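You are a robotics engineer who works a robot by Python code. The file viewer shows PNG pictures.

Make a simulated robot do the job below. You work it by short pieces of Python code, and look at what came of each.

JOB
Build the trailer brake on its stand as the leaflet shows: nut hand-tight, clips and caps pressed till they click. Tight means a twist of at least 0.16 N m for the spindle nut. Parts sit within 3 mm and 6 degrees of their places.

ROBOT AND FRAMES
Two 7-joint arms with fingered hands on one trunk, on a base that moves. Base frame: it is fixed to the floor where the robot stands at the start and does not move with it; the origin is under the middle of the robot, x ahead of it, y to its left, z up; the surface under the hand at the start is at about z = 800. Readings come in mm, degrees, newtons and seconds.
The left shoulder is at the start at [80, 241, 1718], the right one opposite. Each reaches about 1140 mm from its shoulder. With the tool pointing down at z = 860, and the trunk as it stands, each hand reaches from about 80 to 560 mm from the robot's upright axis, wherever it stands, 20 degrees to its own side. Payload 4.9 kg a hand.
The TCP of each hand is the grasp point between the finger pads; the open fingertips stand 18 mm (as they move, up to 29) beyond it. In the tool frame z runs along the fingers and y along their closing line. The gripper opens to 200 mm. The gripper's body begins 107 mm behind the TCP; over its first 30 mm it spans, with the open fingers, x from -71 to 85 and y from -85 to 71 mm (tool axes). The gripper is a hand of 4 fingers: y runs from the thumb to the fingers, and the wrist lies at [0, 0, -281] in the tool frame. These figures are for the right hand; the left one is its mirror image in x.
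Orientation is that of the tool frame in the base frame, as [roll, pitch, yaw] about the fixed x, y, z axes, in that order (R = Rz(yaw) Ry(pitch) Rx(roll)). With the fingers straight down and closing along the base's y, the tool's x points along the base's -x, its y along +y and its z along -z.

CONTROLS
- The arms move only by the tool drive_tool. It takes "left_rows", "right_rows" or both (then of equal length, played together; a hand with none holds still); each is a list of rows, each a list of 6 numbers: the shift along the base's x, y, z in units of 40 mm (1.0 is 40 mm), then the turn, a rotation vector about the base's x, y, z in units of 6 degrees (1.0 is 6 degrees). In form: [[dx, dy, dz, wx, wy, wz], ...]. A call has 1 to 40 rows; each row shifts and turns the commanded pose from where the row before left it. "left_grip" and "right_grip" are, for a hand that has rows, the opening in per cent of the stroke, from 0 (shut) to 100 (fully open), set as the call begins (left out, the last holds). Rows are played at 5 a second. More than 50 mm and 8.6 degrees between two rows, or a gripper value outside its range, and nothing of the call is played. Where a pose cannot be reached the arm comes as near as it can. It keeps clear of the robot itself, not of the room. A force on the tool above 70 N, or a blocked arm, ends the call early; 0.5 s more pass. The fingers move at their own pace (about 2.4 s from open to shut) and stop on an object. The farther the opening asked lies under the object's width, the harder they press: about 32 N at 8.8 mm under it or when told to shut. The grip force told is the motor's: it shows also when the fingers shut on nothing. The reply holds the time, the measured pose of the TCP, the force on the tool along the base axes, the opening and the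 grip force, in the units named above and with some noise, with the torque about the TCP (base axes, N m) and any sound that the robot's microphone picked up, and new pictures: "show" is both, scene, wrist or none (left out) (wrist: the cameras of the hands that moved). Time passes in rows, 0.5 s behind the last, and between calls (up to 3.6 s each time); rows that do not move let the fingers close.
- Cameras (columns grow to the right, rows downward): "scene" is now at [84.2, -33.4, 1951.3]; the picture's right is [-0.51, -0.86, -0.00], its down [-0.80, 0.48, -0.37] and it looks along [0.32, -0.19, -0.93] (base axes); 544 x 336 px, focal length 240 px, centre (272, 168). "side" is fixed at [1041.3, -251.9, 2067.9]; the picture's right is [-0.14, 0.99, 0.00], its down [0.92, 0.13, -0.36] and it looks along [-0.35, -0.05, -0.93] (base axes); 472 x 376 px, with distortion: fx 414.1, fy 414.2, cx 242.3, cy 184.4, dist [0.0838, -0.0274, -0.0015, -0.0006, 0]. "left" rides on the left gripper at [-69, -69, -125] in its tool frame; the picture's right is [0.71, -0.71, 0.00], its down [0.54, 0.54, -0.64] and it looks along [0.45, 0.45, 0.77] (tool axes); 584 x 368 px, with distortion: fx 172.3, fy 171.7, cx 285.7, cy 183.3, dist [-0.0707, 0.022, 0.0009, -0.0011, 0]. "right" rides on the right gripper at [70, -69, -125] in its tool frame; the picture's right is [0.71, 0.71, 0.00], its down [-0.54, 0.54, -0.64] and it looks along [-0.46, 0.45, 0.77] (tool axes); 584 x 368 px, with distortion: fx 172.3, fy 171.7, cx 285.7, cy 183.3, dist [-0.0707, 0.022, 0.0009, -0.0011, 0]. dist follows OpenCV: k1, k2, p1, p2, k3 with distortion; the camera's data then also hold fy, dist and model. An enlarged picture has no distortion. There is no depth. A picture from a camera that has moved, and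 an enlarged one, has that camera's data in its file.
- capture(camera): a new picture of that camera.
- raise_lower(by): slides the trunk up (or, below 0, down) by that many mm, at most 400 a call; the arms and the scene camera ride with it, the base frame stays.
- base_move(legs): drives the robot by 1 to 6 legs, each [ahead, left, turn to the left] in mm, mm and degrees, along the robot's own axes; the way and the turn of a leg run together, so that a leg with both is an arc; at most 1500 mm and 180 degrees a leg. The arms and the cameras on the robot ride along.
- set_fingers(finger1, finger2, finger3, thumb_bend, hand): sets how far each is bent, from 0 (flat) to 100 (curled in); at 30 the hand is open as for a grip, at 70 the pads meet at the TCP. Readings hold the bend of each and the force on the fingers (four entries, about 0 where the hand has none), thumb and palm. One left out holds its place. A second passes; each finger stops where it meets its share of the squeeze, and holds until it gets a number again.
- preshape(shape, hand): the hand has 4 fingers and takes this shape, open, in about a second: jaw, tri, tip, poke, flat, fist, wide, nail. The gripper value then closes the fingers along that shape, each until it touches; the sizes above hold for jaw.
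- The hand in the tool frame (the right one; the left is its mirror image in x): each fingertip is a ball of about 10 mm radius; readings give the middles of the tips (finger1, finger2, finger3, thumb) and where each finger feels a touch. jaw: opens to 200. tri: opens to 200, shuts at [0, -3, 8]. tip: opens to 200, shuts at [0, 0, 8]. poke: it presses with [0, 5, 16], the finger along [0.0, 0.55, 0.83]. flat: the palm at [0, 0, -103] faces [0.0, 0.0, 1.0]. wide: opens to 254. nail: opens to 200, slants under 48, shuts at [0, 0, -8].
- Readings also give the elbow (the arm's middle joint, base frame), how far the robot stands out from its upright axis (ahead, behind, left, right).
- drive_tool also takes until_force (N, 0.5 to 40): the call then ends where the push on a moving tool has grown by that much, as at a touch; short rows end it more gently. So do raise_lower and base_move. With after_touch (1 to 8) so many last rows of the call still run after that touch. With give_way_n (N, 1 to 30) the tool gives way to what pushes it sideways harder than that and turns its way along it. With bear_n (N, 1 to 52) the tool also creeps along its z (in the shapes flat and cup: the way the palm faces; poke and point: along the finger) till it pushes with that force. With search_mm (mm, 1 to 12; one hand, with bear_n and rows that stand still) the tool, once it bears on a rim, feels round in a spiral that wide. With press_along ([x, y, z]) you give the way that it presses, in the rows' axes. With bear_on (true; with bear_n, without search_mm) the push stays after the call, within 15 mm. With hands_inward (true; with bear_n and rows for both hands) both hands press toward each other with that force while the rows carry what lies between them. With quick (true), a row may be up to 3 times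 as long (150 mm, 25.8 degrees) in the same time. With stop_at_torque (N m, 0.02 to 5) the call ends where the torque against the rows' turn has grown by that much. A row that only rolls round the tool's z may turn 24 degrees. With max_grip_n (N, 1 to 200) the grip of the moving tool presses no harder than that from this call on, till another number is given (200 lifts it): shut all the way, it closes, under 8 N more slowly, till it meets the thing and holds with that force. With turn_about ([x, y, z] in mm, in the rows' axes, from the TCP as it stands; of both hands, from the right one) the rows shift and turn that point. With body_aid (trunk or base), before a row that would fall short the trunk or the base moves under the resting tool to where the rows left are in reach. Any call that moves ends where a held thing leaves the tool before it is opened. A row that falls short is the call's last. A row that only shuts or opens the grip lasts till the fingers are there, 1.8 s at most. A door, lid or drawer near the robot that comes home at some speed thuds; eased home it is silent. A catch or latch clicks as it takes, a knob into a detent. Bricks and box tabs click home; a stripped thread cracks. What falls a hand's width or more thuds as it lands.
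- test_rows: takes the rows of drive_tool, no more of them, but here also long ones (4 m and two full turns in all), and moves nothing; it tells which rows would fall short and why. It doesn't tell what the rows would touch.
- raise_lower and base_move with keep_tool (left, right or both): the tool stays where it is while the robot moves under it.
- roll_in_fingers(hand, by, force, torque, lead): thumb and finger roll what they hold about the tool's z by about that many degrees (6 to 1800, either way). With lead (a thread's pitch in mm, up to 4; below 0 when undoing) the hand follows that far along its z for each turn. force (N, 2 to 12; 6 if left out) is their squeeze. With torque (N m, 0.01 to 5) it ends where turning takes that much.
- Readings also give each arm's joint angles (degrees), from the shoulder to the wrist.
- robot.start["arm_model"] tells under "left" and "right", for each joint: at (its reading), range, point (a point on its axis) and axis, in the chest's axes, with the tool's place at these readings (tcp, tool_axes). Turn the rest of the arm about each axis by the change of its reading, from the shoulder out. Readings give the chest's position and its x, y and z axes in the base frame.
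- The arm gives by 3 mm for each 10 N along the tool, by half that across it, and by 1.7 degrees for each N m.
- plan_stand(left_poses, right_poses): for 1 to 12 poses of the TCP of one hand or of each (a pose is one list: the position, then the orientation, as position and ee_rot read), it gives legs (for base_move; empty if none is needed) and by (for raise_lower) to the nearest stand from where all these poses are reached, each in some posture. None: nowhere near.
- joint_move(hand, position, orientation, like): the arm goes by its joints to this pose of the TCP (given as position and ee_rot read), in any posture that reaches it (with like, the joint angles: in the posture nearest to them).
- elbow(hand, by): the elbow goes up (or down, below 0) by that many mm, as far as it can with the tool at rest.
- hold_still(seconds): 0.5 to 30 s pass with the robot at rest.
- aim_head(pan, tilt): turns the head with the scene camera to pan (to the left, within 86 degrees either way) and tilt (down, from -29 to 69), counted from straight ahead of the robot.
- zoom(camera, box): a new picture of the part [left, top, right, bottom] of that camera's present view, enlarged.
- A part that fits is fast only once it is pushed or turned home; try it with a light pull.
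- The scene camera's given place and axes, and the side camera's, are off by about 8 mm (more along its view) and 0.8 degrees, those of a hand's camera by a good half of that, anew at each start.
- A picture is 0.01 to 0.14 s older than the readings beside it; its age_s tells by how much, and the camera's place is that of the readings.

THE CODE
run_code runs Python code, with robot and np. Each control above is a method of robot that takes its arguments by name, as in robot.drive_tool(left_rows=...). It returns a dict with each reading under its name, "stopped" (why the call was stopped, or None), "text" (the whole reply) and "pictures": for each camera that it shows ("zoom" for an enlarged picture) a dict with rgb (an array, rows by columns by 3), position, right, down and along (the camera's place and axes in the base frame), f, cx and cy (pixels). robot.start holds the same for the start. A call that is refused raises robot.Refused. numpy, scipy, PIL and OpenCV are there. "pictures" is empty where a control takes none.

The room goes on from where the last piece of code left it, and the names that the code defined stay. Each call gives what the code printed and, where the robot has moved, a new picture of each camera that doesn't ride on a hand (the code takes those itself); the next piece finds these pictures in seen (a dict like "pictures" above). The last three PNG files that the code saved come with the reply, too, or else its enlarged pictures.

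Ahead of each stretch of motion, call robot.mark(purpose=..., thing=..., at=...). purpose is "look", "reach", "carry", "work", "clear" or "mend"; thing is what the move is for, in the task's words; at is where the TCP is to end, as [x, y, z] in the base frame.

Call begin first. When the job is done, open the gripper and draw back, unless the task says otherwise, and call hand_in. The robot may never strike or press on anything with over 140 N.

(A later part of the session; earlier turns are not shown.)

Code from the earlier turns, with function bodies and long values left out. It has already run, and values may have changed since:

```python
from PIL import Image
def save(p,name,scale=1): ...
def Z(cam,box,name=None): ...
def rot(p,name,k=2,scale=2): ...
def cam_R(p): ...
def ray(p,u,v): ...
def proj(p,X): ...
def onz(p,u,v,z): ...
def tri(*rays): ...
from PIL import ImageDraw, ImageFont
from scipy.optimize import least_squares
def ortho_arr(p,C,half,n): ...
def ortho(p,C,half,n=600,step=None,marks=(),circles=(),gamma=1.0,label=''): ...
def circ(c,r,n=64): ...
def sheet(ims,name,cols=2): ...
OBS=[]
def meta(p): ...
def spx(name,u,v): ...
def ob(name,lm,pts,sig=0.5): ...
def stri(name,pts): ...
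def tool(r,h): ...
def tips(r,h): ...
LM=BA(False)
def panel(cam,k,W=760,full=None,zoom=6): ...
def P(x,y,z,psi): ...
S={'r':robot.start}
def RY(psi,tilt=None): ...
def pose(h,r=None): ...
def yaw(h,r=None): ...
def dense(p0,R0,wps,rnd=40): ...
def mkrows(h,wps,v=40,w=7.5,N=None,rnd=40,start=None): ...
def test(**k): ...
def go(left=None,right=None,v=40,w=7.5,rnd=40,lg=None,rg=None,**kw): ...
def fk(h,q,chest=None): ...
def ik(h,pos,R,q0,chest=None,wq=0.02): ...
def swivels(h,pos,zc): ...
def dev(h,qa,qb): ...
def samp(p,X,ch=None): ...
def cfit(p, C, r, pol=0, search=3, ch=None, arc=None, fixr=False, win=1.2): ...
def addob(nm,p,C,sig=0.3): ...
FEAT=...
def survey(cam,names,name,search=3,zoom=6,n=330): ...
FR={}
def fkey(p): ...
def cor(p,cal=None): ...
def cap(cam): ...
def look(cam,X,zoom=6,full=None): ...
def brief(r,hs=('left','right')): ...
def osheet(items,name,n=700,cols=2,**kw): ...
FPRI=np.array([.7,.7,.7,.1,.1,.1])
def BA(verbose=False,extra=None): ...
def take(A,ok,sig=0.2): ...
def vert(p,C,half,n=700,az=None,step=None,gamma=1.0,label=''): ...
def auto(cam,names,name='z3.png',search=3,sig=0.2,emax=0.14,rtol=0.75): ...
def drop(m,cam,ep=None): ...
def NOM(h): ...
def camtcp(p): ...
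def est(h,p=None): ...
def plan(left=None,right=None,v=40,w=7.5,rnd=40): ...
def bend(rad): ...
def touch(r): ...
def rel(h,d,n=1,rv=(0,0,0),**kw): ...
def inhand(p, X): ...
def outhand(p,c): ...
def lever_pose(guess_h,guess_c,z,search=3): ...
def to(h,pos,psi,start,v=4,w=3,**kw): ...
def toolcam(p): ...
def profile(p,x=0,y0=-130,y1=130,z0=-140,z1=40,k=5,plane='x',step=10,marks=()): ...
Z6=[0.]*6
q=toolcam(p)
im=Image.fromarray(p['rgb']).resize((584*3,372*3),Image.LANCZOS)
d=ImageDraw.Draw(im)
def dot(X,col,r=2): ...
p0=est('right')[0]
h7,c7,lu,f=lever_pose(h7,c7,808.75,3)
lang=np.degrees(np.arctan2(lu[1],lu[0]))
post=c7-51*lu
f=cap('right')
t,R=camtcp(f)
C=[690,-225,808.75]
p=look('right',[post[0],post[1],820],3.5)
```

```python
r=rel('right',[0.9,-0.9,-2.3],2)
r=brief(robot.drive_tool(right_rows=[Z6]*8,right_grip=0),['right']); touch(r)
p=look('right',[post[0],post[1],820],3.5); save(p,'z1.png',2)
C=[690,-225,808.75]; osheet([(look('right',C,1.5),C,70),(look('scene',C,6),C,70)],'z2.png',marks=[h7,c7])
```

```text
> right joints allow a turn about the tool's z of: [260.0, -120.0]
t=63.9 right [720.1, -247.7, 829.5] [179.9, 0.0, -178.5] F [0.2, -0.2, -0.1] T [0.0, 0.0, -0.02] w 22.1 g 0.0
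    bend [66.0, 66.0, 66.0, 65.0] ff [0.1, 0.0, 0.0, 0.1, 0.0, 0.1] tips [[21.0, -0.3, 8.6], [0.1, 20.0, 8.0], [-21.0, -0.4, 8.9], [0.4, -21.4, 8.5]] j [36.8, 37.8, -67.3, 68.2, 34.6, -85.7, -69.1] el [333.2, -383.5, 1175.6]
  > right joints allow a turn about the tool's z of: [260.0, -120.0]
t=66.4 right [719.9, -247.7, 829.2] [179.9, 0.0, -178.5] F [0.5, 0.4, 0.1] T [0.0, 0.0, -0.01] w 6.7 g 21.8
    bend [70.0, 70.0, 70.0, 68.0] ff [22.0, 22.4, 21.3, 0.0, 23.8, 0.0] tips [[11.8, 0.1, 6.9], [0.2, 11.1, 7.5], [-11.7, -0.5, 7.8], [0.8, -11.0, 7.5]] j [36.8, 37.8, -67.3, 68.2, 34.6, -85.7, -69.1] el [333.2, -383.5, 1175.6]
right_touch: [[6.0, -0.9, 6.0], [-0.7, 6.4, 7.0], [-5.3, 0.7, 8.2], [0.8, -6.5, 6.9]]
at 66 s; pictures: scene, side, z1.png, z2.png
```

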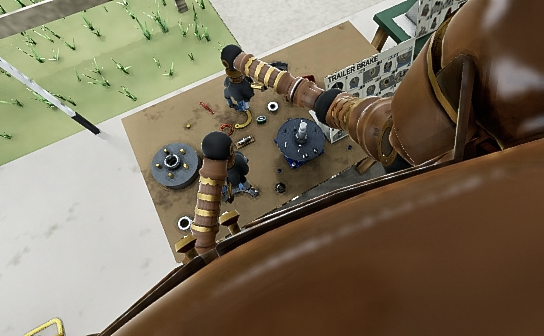

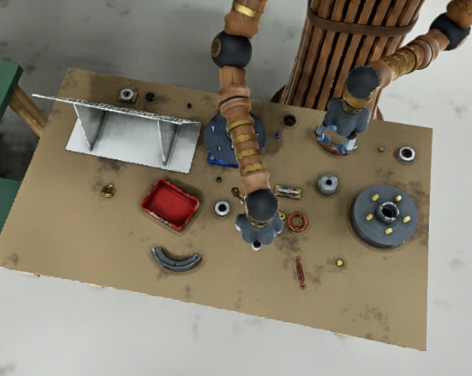

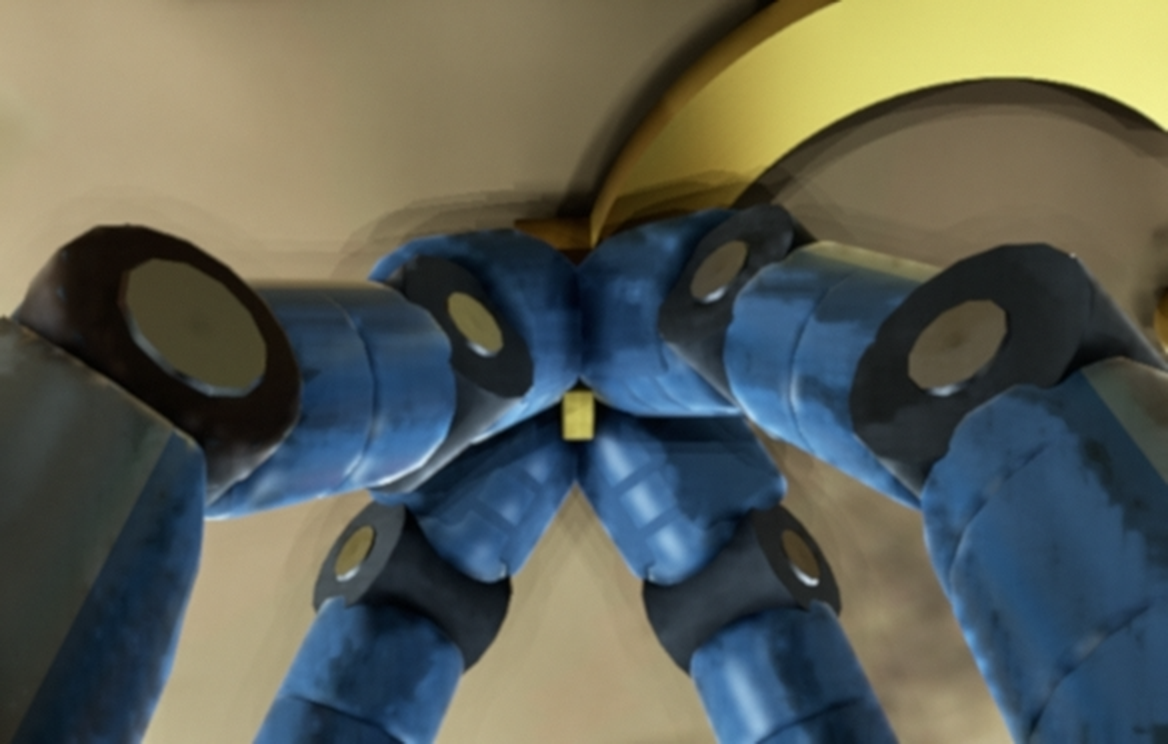

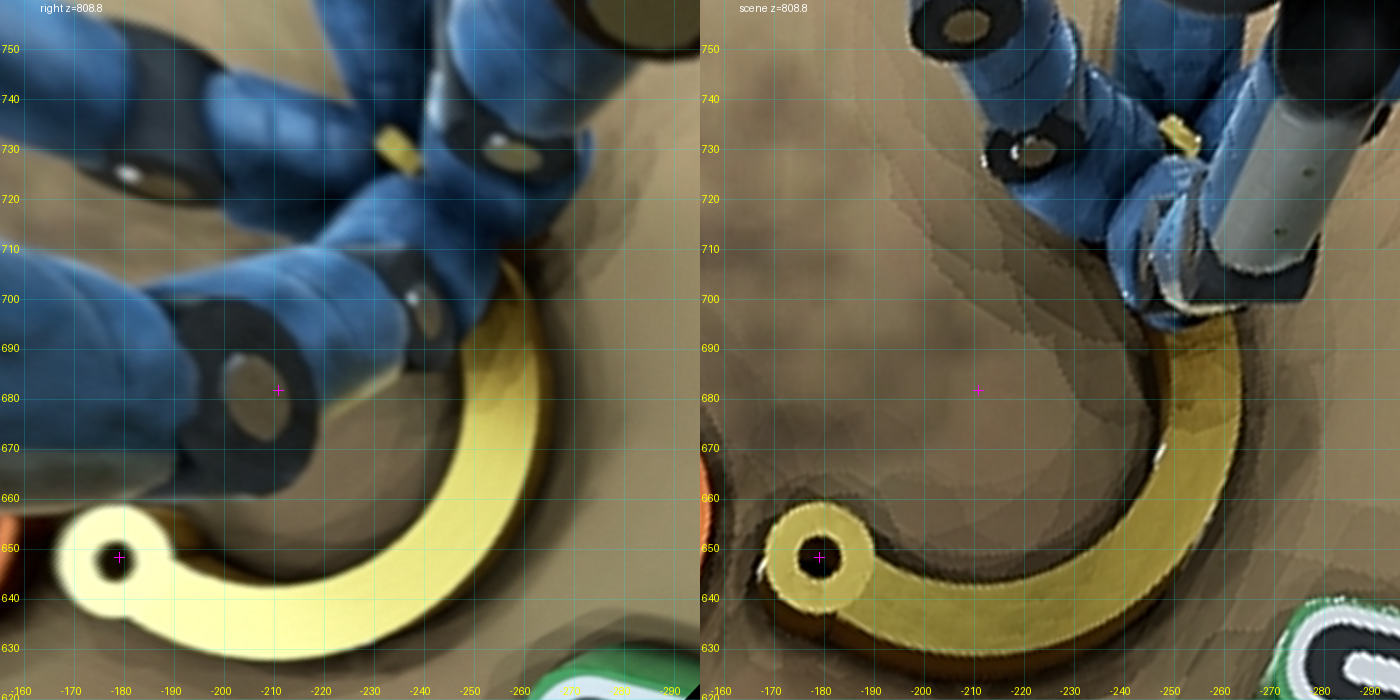

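```python
def lever_pose(guess_h,guess_c,z,search=3,arc=(22,125)):
    f=cap('right'); p=look('right',[*guess_h[:2],z],4,f); h,_,e=cfit(p,[*guess_h[:2],z],4.3,1,search)
    p2=look('right',[*((np.array(guess_c[:2])*0.7+np.array(guess_h[:2])*0.3)),z],1.7,f)
    a=np.degrees(np.arctan2(guess_h[1]-guess_c[1],guess_h[0]-guess_c[0]))
    c,rr,e2=cfit(p2,[*guess_c[:2],z],38.5,1,search,ch=[.5,.5,-1],arc=(a+arc[0],a+arc[1]),fixr=True)
    u=(h-c)/np.linalg.norm(h-c); print('hole',h,e,'centre',c,e2,'d',np.linalg.norm(h-c),'ang',np.degrees(np.arctan2(u[1],u[0])))
    return h,c,u,f
h8,c8,lu,f=lever_pose(h7,c7,808.75,2); cH=inhand(f,h8); cC=inhand(f,c8)
ps=look('scene',h8); print(cfit(ps,h8,4.25,1,2))
robot.mark(purpose="carry",thing="brake lever",at=[720,-247,860])
r=rel('right',[0,0,30],5)
f=cap('right'); X=outhand(f,cH); Xc=outhand(f,cC)
h9,c9,lu,f=lever_pose(X,Xc,X[2]); print('slip',h9-X,c9-Xc)
C=(X+Xc)/2+[10,-25,0]; osheet([(look('right',C,1.5),C,70),(look('scene',C,6),C,70)],'z1.png',marks=[X],circles=[(Xc,38.5),(Xc,53.5)])
```

```text
hole [ 647.55 -177.62  808.75] 0.030115444094093835 centre [ 681.02 -209.48  808.75] 0.0475757719943104 d 46.210091839403766 ang 136.41110439925365
(array([ 648.37, -178.88,  808.75]), np.float64(4.3223137115349735), 0.07267105043631839)
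  > right joints allow a turn about the tool's z of: [260.0, -120.0]
t=67.9 right [721.5, -248.0, 860.4] [179.8, 0.2, -178.5] F [1.4, 0.2, -1.9] T [-0.03, -0.07, 0.01] w 6.7 g 32.1
    bend [70.0, 70.0, 70.0, 68.0] ff [29.7, 30.0, 32.5, 0.0, 32.8, 0.0] tips [[11.8, 0.1, 6.9], [0.2, 11.1, 7.5], [-10.4, -0.8, 7.7], [0.8, -11.0, 7.5]] j [38.1, 38.1, -66.9, 72.7, 34.5, -89.5, -68.2] el [331.1, -391.1, 1173.9]
right_touch: [[5.6, -0.8, 7.2], [-1.3, 6.3, 7.0], [-5.7, 0.9, 7.9], [1.0, -5.1, 6.7]]
hole [ 650.05 -180.85  838.52] 0.07237102693716002 centre [ 682.77 -210.75  838.52] 0.14469278257894302 d 44.31596127144697 ang 137.57985966211572
slip [ 1.48 -2.72  0.  ] [ 0.76 -0.72 -0.28]
at 68 s; pictures: scene, side, z1.png
```

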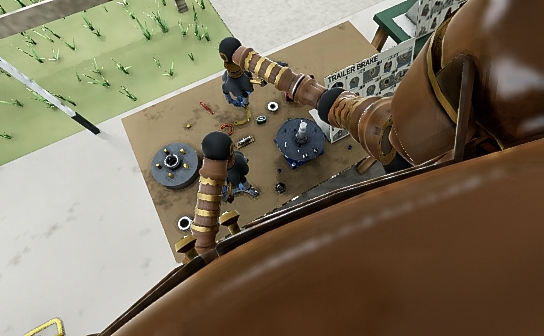

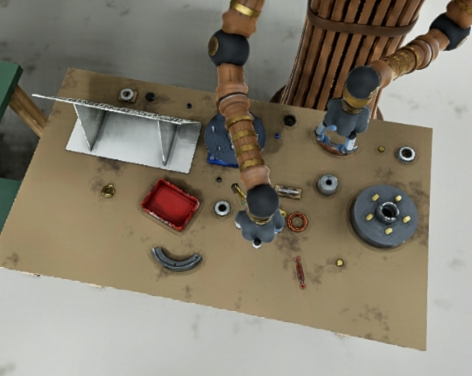

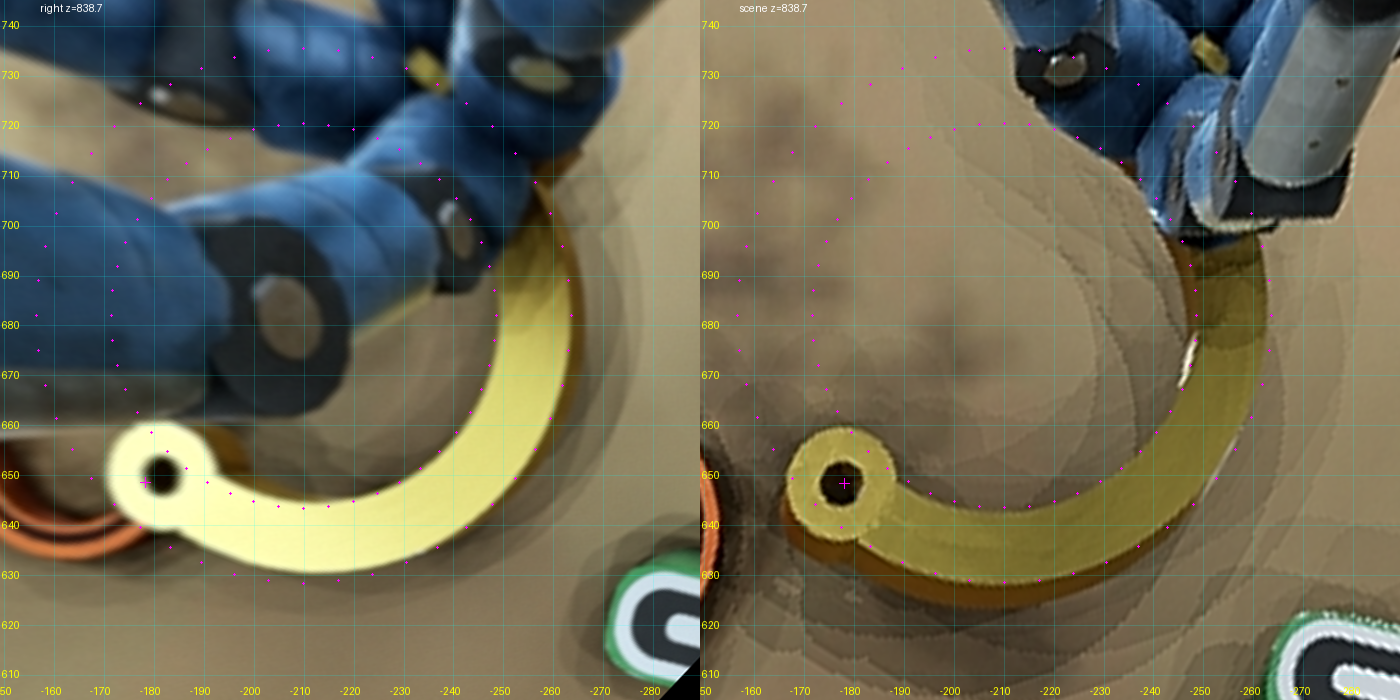

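```python
def localize(cam,names,search=3,sig=0.2,**k):
    # solve this picture's pose error from known landmarks only
    n0=len(OBS); ims=auto(cam,names,None,search,sig,**k); new=OBS[n0:]
    if new: solveframe(new)
    return ims
def solveframe(new,pri=None):
    key=fkey(new[0][1])
    def f(x):
        FR[key]=x; r=[]
        for o in new:
            a,d=ray(cor(o[1]),o[2],o[3]); r+=list(np.cross(LM[o[0]]-a,d)/o[4])
        return np.r_[r,x/FPRI]
    s=least_squares(f,np.zeros(6),loss='soft_l1',f_scale=2); FR[key]=s.x; print('frame',key,s.x,'res',np.abs(s.fun[:-6]).max())
def rayof(p,X):
    o=cor(p)['position']; d=np.array(X)-o; return o,d/np.linalg.norm(d)
localize('scene',['sp_top','piv_top','obear','shoeA_mid','shoeA_end','spr_eye1'])
ps=look('scene',X); hs,_,e=cfit(ps,X,4.3,1,3)
H,e=tri(rayof(ps,hs),rayof(f,h9)); t,R=camtcp(f); print(H,e,t)
relH=R.inv().apply(H-t); print('hole in tool',relH,'before',R.inv().apply(X-t))
PIV=LM['piv_top']; SP=LM['sp_top']; UA=np.degrees(np.arctan2(PIV[1]-SP[1],PIV[0]-SP[0])); print(UA)
a_h=np.degrees(np.arctan2(*(H-t)[1::-1])); psi_s=yaw('right')%360+(UA-a_h); print(a_h,psi_s)
Rs=RY(psi_s); T=PIV-Rs.apply(relH); T[2]=PIV[2]+8+6+relH[2]; print(T)
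wp=[([700,-255,930],175),([500,-315,1035],85),([T[0],T[1],1032],psi_s),([T[0],T[1],T[2]],psi_s)]
test(right=wp,v=35,w=7,rnd=30)
```

```text
scene sp_top [0.07 0.05] r 11.14 e 0.07 ok
scene piv_top [0.11 0.04] r 3.11 e 0.12 ok
scene obear [ 0.04 -0.04] r 13.57 e 0.09 ok
scene shoeA_mid [-0.   -0.08] r 2.95 e 0.05 ok
scene shoeA_end [ 0.08 -0.1 ] r 2.94 e 0.06 ok
scene spr_eye1 [-0.05  0.05] r 3.22 e 0.10 ok
frame ('scene', 29) [ 0.09 -0.01 -0.21 -0.   -0.01  0.01] res 0.2759422771612208
[ 650.1  -177.99  835.68] [0.17302402261186758, 0.17302402261203484] [ 720.96 -246.55  859.85]
hole in tool [69.11 70.41 23.96] before [70.63 70.3  21.12]
-2.2846057478849184
135.94233797723285 43.27305627488224
[ 367.5  -360.35  924.69]
26 rows: every row is in reach
right fingertips at the last pose, as now bent (base frame): [[376.0, -353.0, 917.0], [376.0, -368.0, 917.0], [359.0, -368.0, 917.0], [360.0, -353.0, 917.0]]
at 68 s; pictures: scene, side, 542_zoom.png, 543_zoom.png, 545_zoom.png
```

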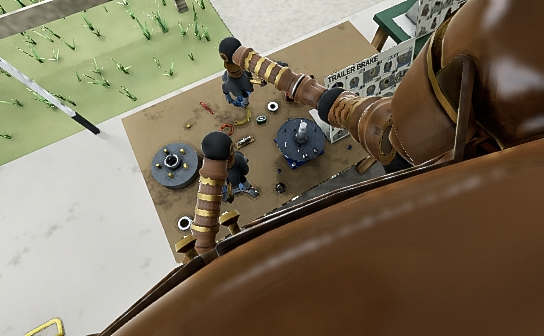

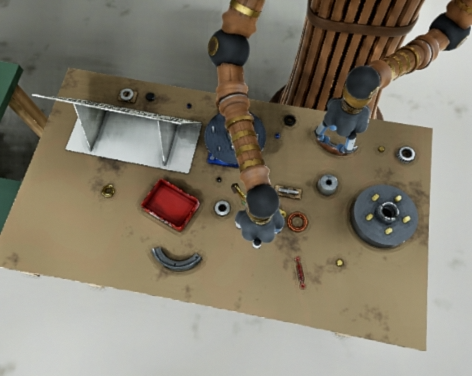

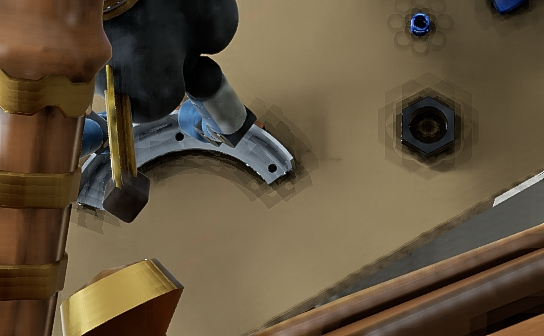

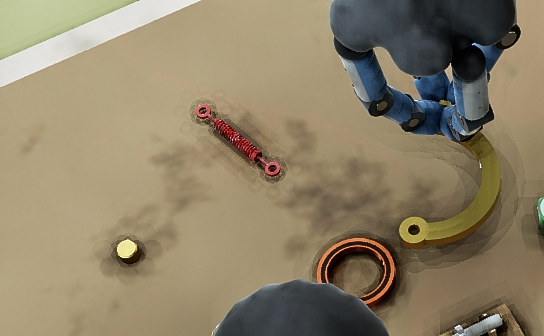

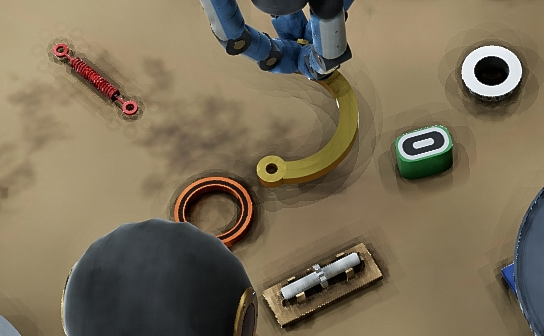

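```python
robot.mark(purpose="carry",thing="brake lever",at=[float(T[0]),float(T[1]),934])
wp[-1]=([T[0],T[1],934],psi_s)
r=go(right=wp,v=35,w=7,rnd=30); touch(r)
f=cap('right'); t,R=camtcp(f); X=t+R.apply(relH); print(X)
C=[440,-345,X[2]]
osheet([(look('right',C,1.6),C,70),(look('side',C,6),C,70),(look('scene',C,6),C,70),(look('left',C,4),C,70)],'z1.png',marks=[X,PIV])
save(f,'z2.png',2)
```

```text
> right joints allow a turn about the tool's z of: [90.0, -300.0]
t=74.4 right [367.2, -359.8, 934.3] [-180.0, -0.2, 43.2] F [-0.7, -0.1, -2.0] T [-0.06, 0.07, 0.03] w 6.4 g 32.2
    bend [70.0, 70.0, 70.0, 68.0] ff [30.0, 31.0, 36.9, 0.1, 33.6, 0.0] tips [[11.0, 0.1, 6.7], [0.2, 11.1, 7.5], [-10.4, -0.8, 7.7], [0.8, -11.0, 7.5]] j [100.0, 60.4, -127.5, 130.6, 43.8, -85.4, 89.6] el [47.5, -616.3, 1278.0]
right_touch: [[5.0, -0.6, 8.0], [-2.6, 6.5, 7.2], [-5.9, 0.4, 7.9], [1.1, -5.3, 6.9]]
[ 465.31 -363.19  909.76]
at 74 s; pictures: scene, side, z1.png, z2.png
```

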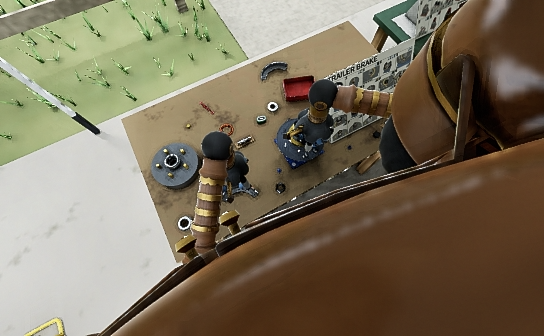

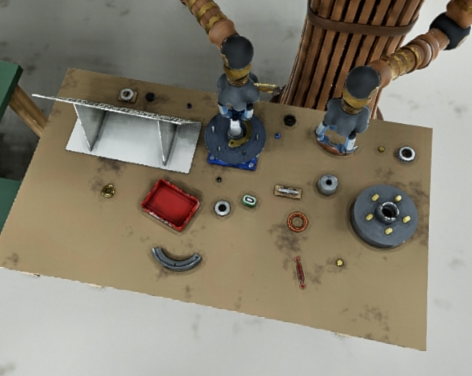

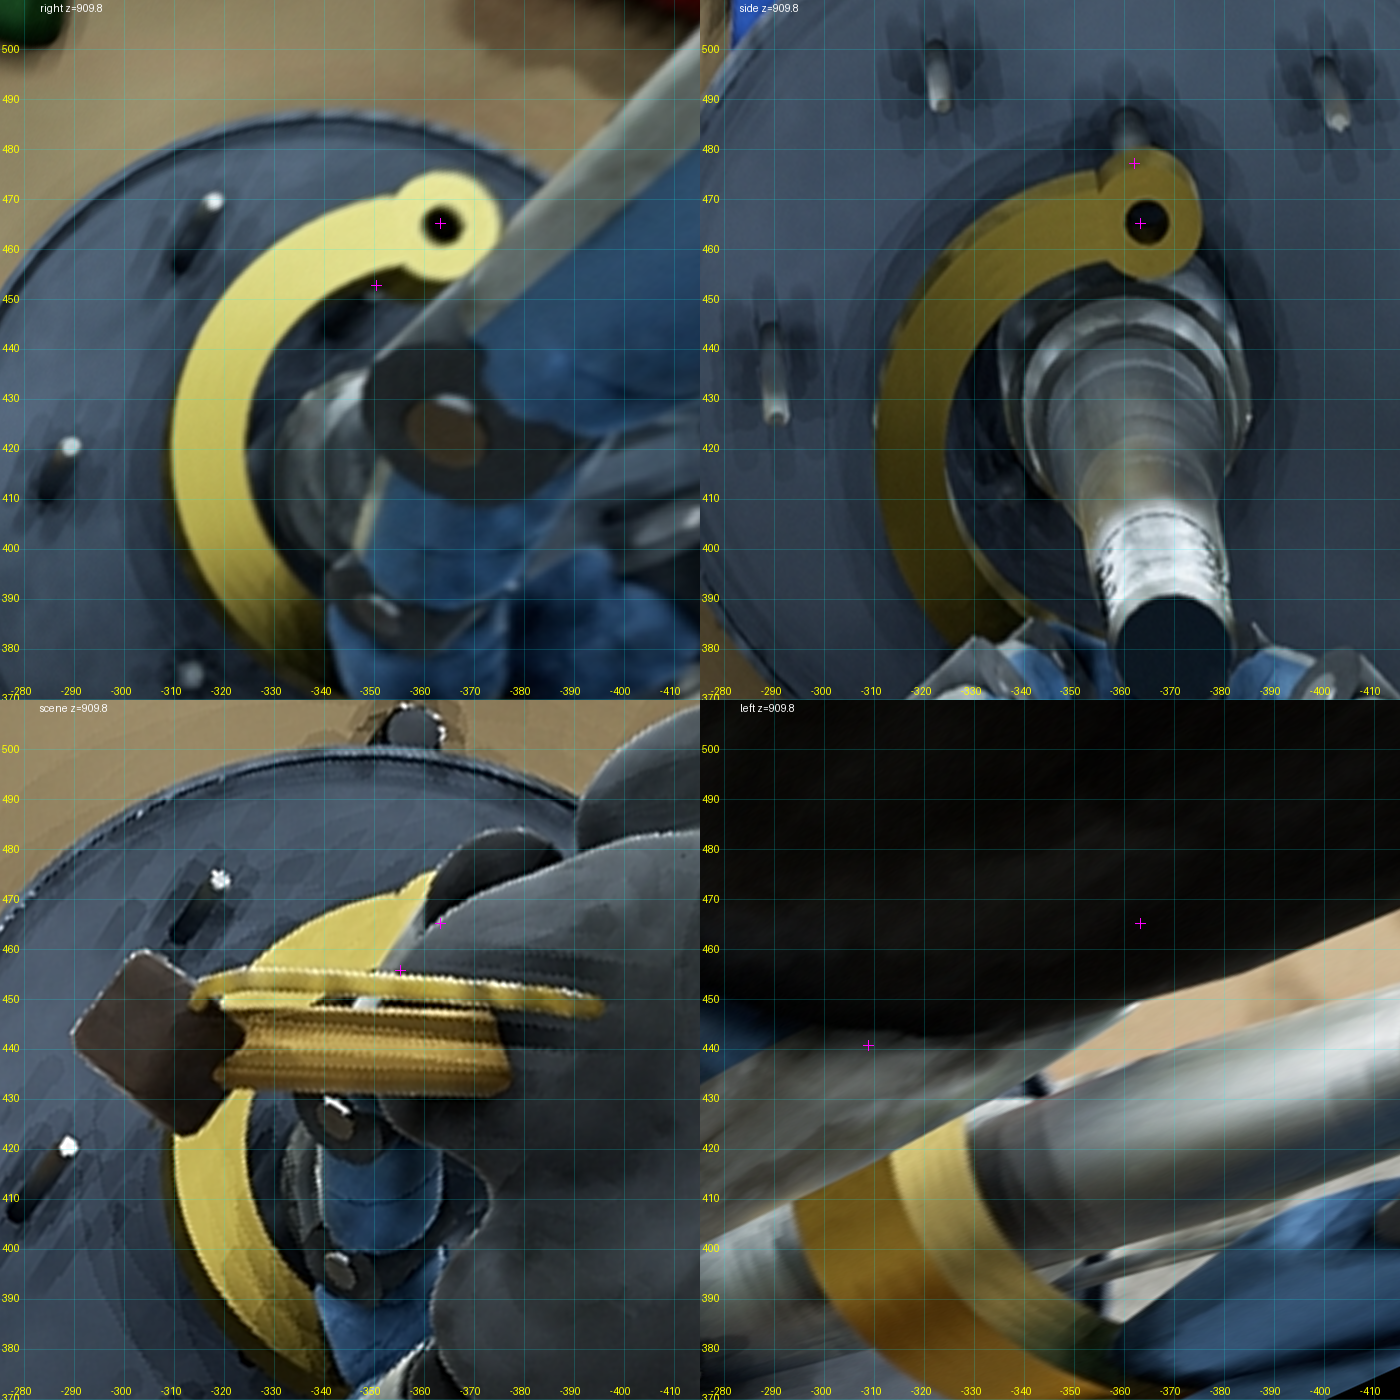

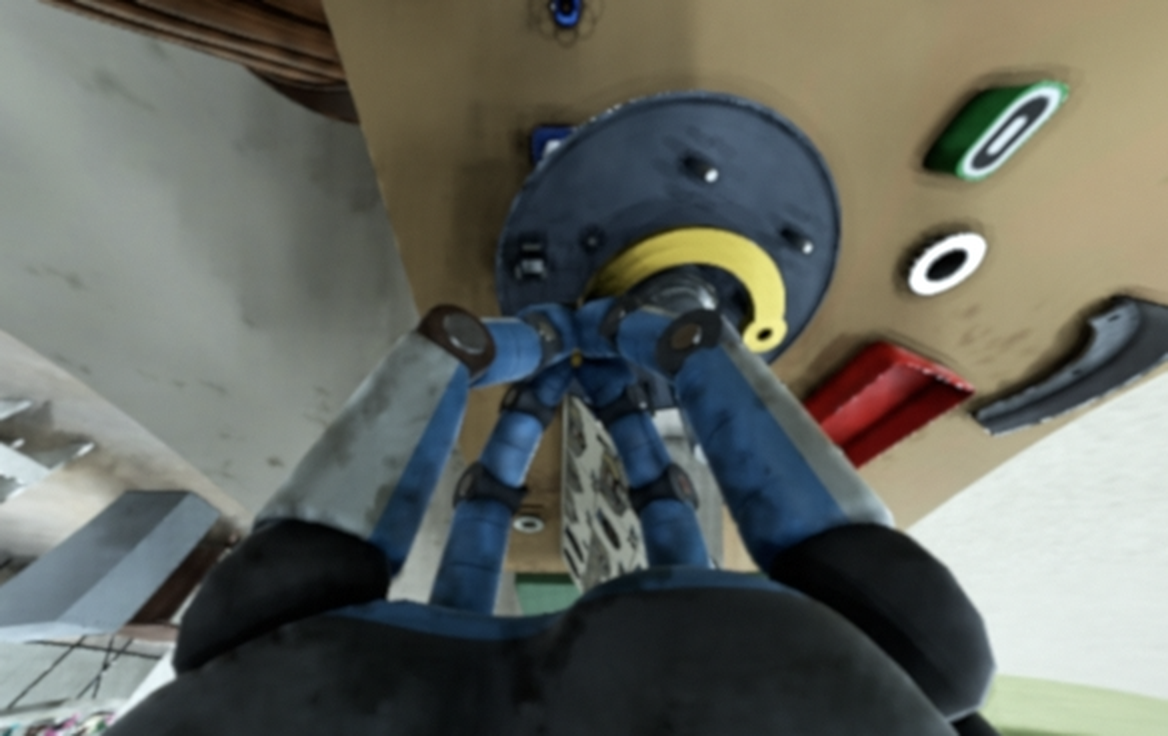

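```python
for m in ['FL_top','FR_top','HL_top','HR_top']: FEAT[m]=(1.8,-1)
for m in ['s1_top','s2_top']: FEAT[m]=(1.7,-1)
PINS=['FL_top','FR_top','HL_top','HR_top','s1_top','s2_top']
ims=auto('right',PINS+['obear','shoeB_end','shoeB_mid'],None,2.5,0.15)+auto('scene',PINS+['obear','shoeA_mid','shoeA_end','spr_eye1','shoeB_end','shoeB_mid'],None,1.5,0.25)+auto('side',PINS+['sp_top'],None,1,0.25)
sheet(ims,'z3.png',cols=7)
```

```text
right FL_top [-0.05  0.15] r 1.58 e 0.02 ok
right FR_top [1.74 1.76] r 1.71 e 0.17 --
right HL_top [-0.53  0.27] r 1.55 e 0.02 ok
right HR_top [0.04 0.52] r 1.54 e 0.07 ok
right s1_top [0.58 0.01] r 2.09 e 0.19 --
right s2_top [-2.27  2.38] r 1.56 e 0.16 --
right obear [-0.16  0.65] r 13.62 e 0.05 ok
right shoeB_end [-0.08  0.94] r 2.82 e 0.05 ok
right shoeB_mid [0.26 0.89] r 2.80 e 0.03 ok
scene FL_top [ 0.18 -0.29] r 1.62 e 0.07 ok
scene FR_top [-2.18 -0.02] r 1.84 e 0.12 ok
scene HL_top [-0.39  0.06] r 1.55 e 0.10 ok
scene HR_top [-1.21  0.95] r 1.49 e 0.21 --
scene s1_top [ 0.35 -0.22] r 1.71 e 0.06 ok
scene s2_top [ 1.92 -0.57] r 1.83 e 0.20 --
scene obear [-0.06  0.03] r 13.61 e 0.08 ok
scene shoeA_mid [-0.01 -0.07] r 2.97 e 0.06 ok
scene shoeA_end [-0.01 -0.05] r 2.98 e 0.05 ok
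scene spr_eye1 [-0.06  0.06] r 3.21 e 0.11 ok
scene shoeB_end [-0.13  0.08] r 2.90 e 0.08 ok
scene shoeB_mid [ 0.09 -0.01] r 2.89 e 0.07 ok
side FL_top [2.52 0.92] r 1.95 e 0.24 --
side FR_top [-0.83 -0.09] r 1.69 e 0.09 ok
side HL_top [1.64 1.2 ] r 1.95 e 0.16 --
side HR_top [-0.05 -0.49] r 2.11 e 0.10 ok
side s1_top [ 0.46 -2.3 ] r 2.59 e 0.25 --
side s2_top [1.95 1.72] r 1.55 e 0.21 --
side sp_top [-0.37  0.09] r 11.06 e 0.09 ok
at 74 s; pictures: z3.png
```

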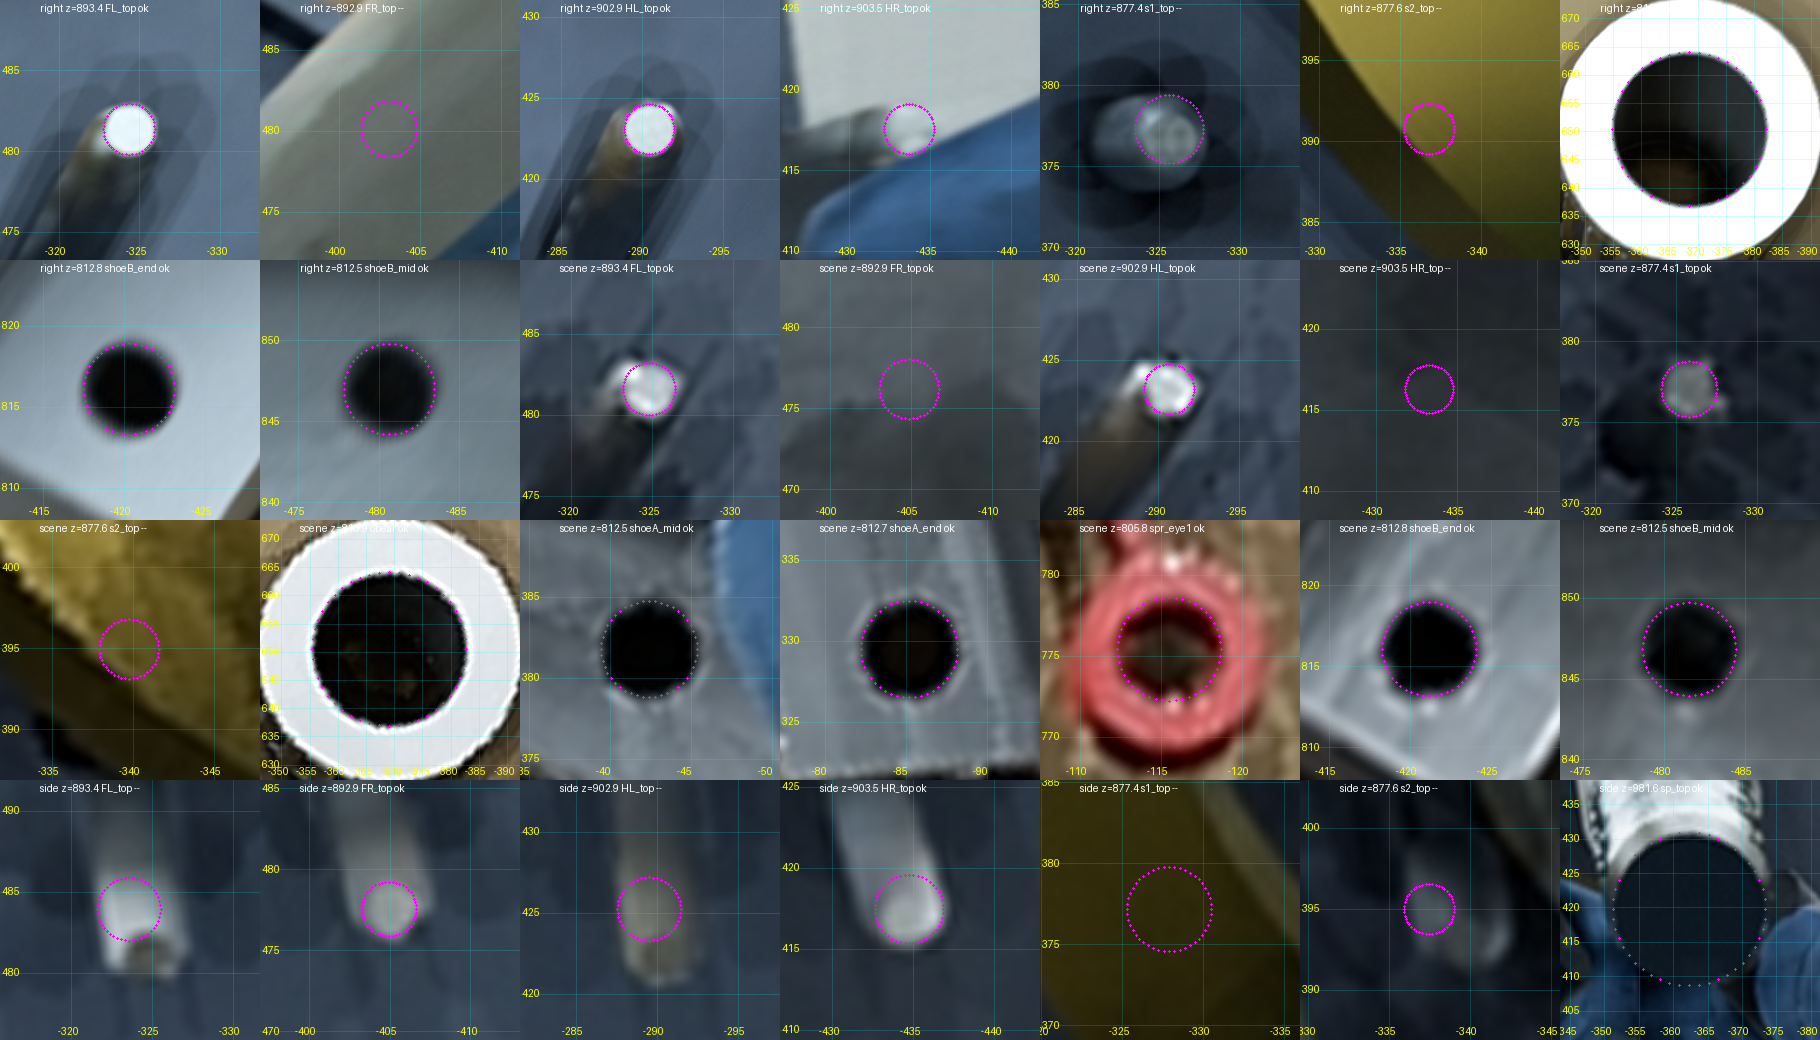

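```python
drop('FR_top','scene'); drop('HR_top','right'); drop('HR_top','side')
for m in PINS: FEAT[m]=(1.55,-1)
def tri2(X,r,pol,cams,search=2,zoom=6,ch=None,arc=None,fixr=False,show=None,it=2):
    X=np.array(X,float); ps={c:look(c,X,zoom if not isinstance(zoom,dict) else zoom[c]) for c in cams}
    for k in range(it):
        fit={c:cfit(ps[c],X,r,pol,search if k==0 else 0.6,ch=ch,arc=arc[c] if isinstance(arc,dict) else arc,fixr=fixr) for c in cams}
        X,e=tri(*[rayof(ps[c],fit[c][0]) for c in cams])
    print('tri',X,'miss',np.round(e,2),[(c,round(fit[c][1],2),round(fit[c][2],2)) for c in cams])
    if show is not None: show+= [ortho(ps[c],X,max(8,r*1.5),400,circles=[(X,r)]) for c in cams]
    return X
BA(PINS+['piv_top','sp_top'])
sh=[]
H=tri2([465.3,-364,909.5],4.35,1,['right','side'],show=sh)
Cc=tri2([419.5,-362,911],38.5,1,['right','side'],zoom={'right':2,'side':6},ch=[.5,.5,-1],arc=(25,115),fixr=True,show=sh)
sheet(sh,'z1.png',cols=4)
PIV=LM['piv_top']; SP=LM['sp_top']; print(H-PIV,Cc-SP,est('right')[0],camtcp(cap('right'))[0])
```

```text
scene [-6.17  5.7  -7.23 -0.8  -0.08  0.93] sd [1.44 1.51 2.74 0.07 0.08 0.11]
side [ 1.   -4.96 -2.26 -0.07  0.01 -0.48] sd [2.21 2.6  2.85 0.11 0.1  0.09]
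left [ 0.87  1.41 -0.34 -0.06 -0.37 -0.16] sd [0.81 1.76 2.07 0.08 0.1  0.1 ]
right [-0.95 -1.39  3.24  0.26 -0.18 -0.24] sd [0.56 1.74 2.07 0.08 0.08 0.1 ]
('left', 0) [-0.67  0.11  0.39 -0.   -0.05 -0.06]
('left', 1) [ 0.26  0.82  0.18 -0.06  0.03 -0.04]
('left', 2) [ 0.59 -0.67 -0.54  0.03 -0.03  0.03]
('left', 4) [-0.11  0.44 -0.27 -0.04  0.01 -0.01]
('left', 20) [ 0.02 -0.53  0.2   0.07  0.    0.07]
('right', 0) [-0.6   0.02  0.29  0.02  0.02 -0.02]
('right', 1) [-0.91  0.14  0.   -0.02 -0.02 -0.04]
('right', 2) [ 0.56 -0.33 -0.2   0.01  0.01 -0.01]
('right', 4) [ 0.53 -0.5  -0.15  0.03  0.03  0.01]
('right', 5) [ 0.57 -0.36 -0.03  0.01  0.02 -0.01]
('right', 8) [ 0.01  0.1  -0.05 -0.01  0.    0.  ]
('right', 18) [ 0.1   0.04 -0.02 -0.    0.   -0.  ]
('right', 20) [-0.51  0.66  0.33 -0.03 -0.04 -0.  ]
('right', 30) [ 0.09  0.1  -0.04 -0.01 -0.05  0.05]
('scene', 0) [-0.22 -0.16  0.02 -0.02  0.01 -0.  ]
('scene', 1) [-0.07  0.18  0.   -0.    0.    0.  ]
('scene', 4) [ 0.02  0.06  0.06 -0.   -0.   -0.  ]
('scene', 20) [ 0.08 -0.01 -0.01 -0.   -0.    0.01]
('scene', 29) [ 0.06 -0.03 -0.18 -0.   -0.    0.01]
('scene', 30) [-0.02  0.1   0.04  0.01 -0.    0.01]
FL_top [ 481.4  -324.58  893.61] [0.54 0.5  2.68] sc0:0.2 si0:0.5 le0:0.5 ri0:0.1 ri30:0.0 sc30:0.1
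FR_top [ 478.05 -404.83  893.46] [0.63 0.55 2.7 ] sc0:0.2 si0:0.6 ri0:0.1 si30:0.2
HL_top [ 423.36 -290.69  902.62] [0.52 0.5  2.7 ] si0:0.3 ri0:0.5 ri30:0.0 sc30:0.1
HR_top [ 417.47 -434.22  903.54] [0.69 0.63 2.71] sc0:0.2 si0:0.3 le0:0.2 ri0:0.7
piv_top [ 466.06 -364.2   886.69] [0.55 0.5  2.66] sc0:0.4 si0:0.4 le0:0.4 ri0:0.5 ri1:0.0 si1:0.0 sc4:0.1 sc20:0.0 sc29:0.0
s1_top [ 376.82 -325.6   877.7 ] [0.58 0.58 2.72] sc0:0.4 si0:0.2 ri0:0.3 sc30:0.1
s2_top [ 393.02 -339.17  877.64] [0.62 0.62 2.75] sc0:0.5 si0:0.5 ri0:0.2
sp_top [ 420.08 -362.35  981.59] [0.54 0.51 2.63] sc0:0.3 si0:0.8 le0:0.4 ri0:0.4 le1:0.1 si1:0.0 ri1:0.1 sc1:0.0 le2:0.1 sc4:0.0 sc20:0.0 sc29:0.0 si30:0.2
rms 0.3435673523414411
tri [ 465.4  -364.44  909.5 ] miss [0.07 0.07] [('right', np.float64(4.32), 0.08), ('side', np.float64(4.43), 0.04)]
tri [ 419.67 -362.51  910.03] miss [0.13 0.13] [('right', 38.5, 0.16), ('side', 38.5, 0.1)]
[-0.66 -0.25 22.8 ] [ -0.41  -0.16 -71.56] [ 366.84 -359.55  934.03] [ 366.72 -359.47  933.94]
at 74 s; pictures: z1.png
```

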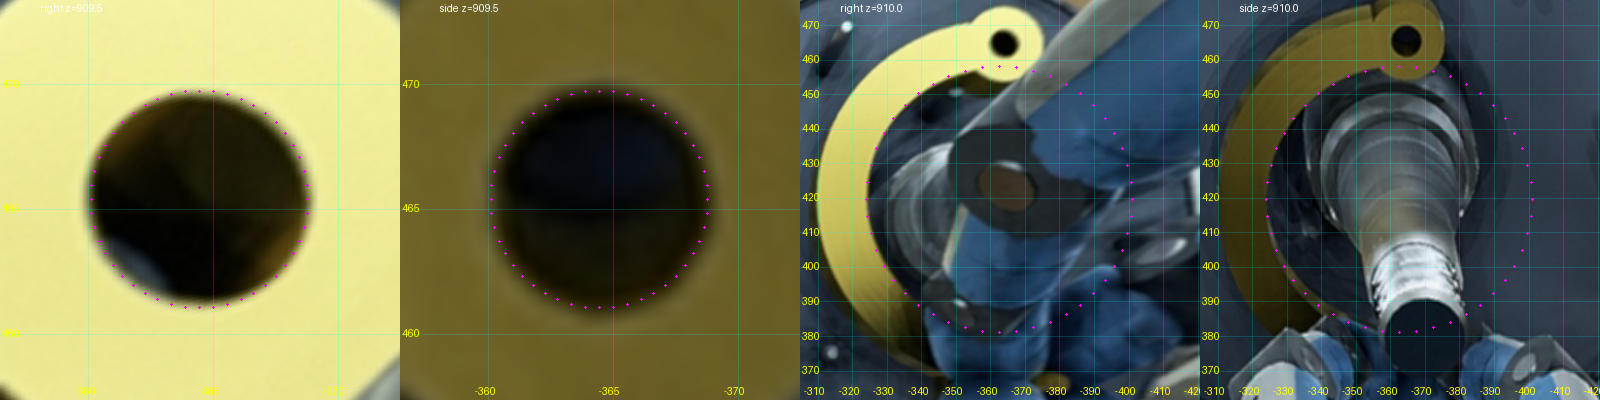

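```python
def rows_of(steps): return [[float(x) for x in np.r_[np.array(s[:3],float)/40,np.array(s[3:] if len(s)>3 else [0,0,0],float)/6]] for s in steps]
def drv(h,steps,**kw):
    r=brief(robot.drive_tool(**{h+'_rows':rows_of(steps)},**kw),[h]); touch(r); return r
robot.mark(purpose="carry",thing="brake lever",at=[367.7,-359.3,899])
r=drv('right',[[0.5,0.15,-3],[0.4,0.1,-4],[0,0,-4]]+[[0,0,-3]]*9,until_force=4)
t=camtcp(cap('right'))[0]; print(t)
sh=[]; H2=tri2(H+[0.9,.25,t[2]-934],4.35,1,['right','side'],show=sh); print(H2-PIV)
C=[430,-345,H2[2]]; osheet([(look('right',C,1.8),C,70),(look('side',C,6),C,70)],'z1.png',marks=[PIV])
```

```text
STOPPED: stopped in row 12 (right hand): the force on the tool changed by as much as was asked; the commanded pose now lies on the row's line, as far along as the tool got
  > right joints allow a turn about the tool's z of: [90.0, -290.0]
  > stopped in row 12 (right hand): the force on the tool changed by as much as was asked; the commanded pose now lies on the row's line, as far along as the tool got
t=77.5 right [367.0, -362.3, 897.7] [-180.0, -0.3, 43.2] F [-0.3, 0.8, -0.3] T [-0.01, -0.02, 0.05] w 6.4 g 32.1
    bend [70.0, 70.0, 70.0, 68.0] ff [31.2, 33.0, 35.3, 0.0, 34.9, 0.0] tips [[11.0, 0.1, 6.7], [0.2, 11.1, 7.5], [-10.4, -0.8, 7.7], [0.8, -11.0, 7.5]] j [94.7, 64.6, -132.2, 126.7, 43.5, -76.5, 94.3] el [75.1, -633.6, 1298.6]
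right_touch: [[5.4, -0.3, 7.0], [-1.9, 5.7, 6.9], [-5.8, 0.9, 6.5], [0.1, -5.5, 6.7]]
[ 366.16 -360.28  897.56]
tri [ 468.77 -365.32  874.29] miss [1.77 1.77] [('right', np.float64(4.6), 0.06), ('side', np.float64(3.8), 0.16)]
[  2.71  -1.12 -12.4 ]
at 78 s; pictures: scene, side, z1.png
```

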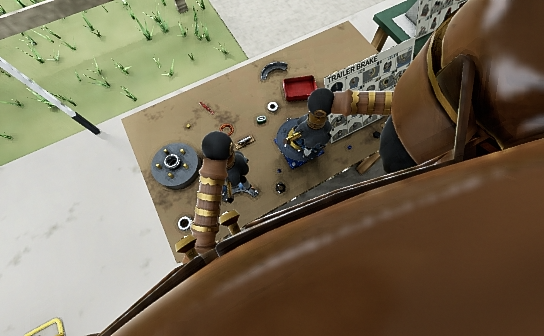

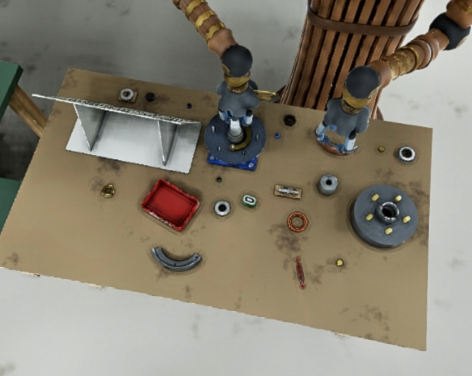

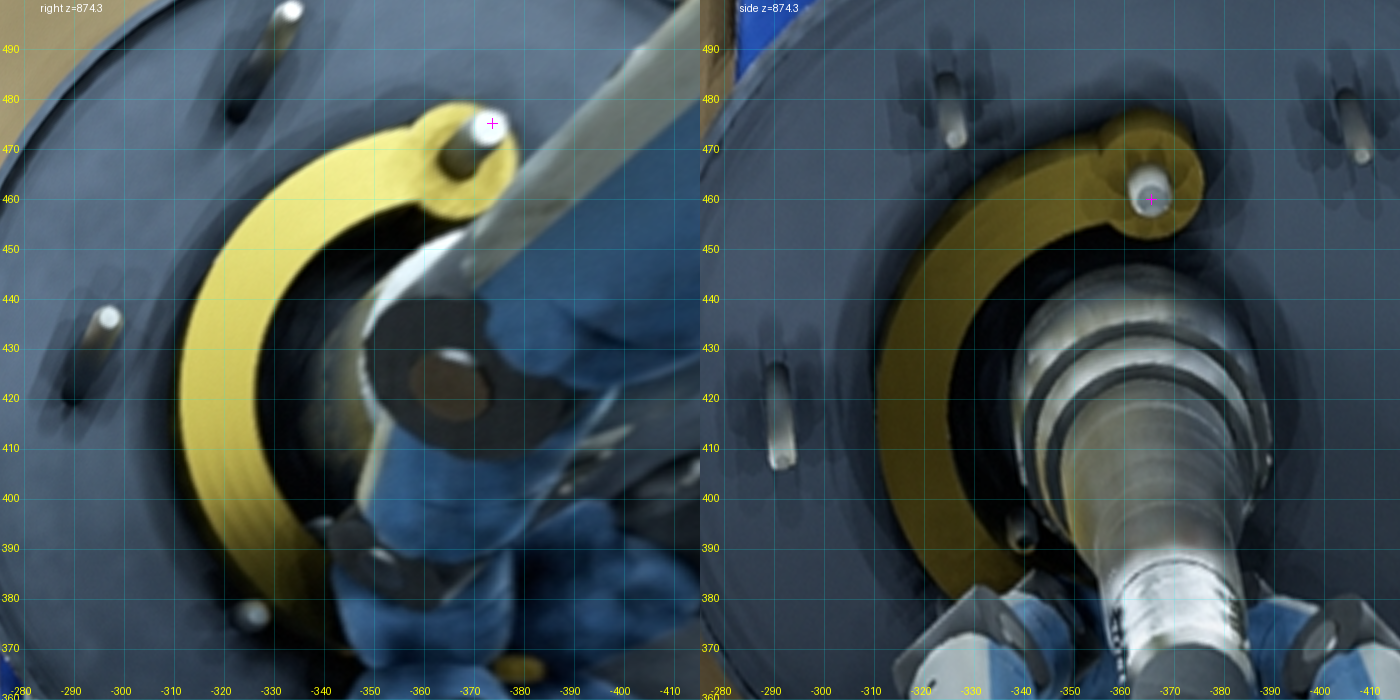

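```python
X=np.array([553,-398,811.])
osheet([(look(c,X),X,16) for c in ('side','scene')]+[(look('right',X),X,16)],'z1.png',n=500,cols=3,gamma=0.6)
sheet([vert(look(c,X),[553,-398,807],16,500,gamma=0.6) for c in ('right','left','scene')],'z2.png',cols=3)
```

```text
at 78 s; pictures: z1.png, z2.png
```

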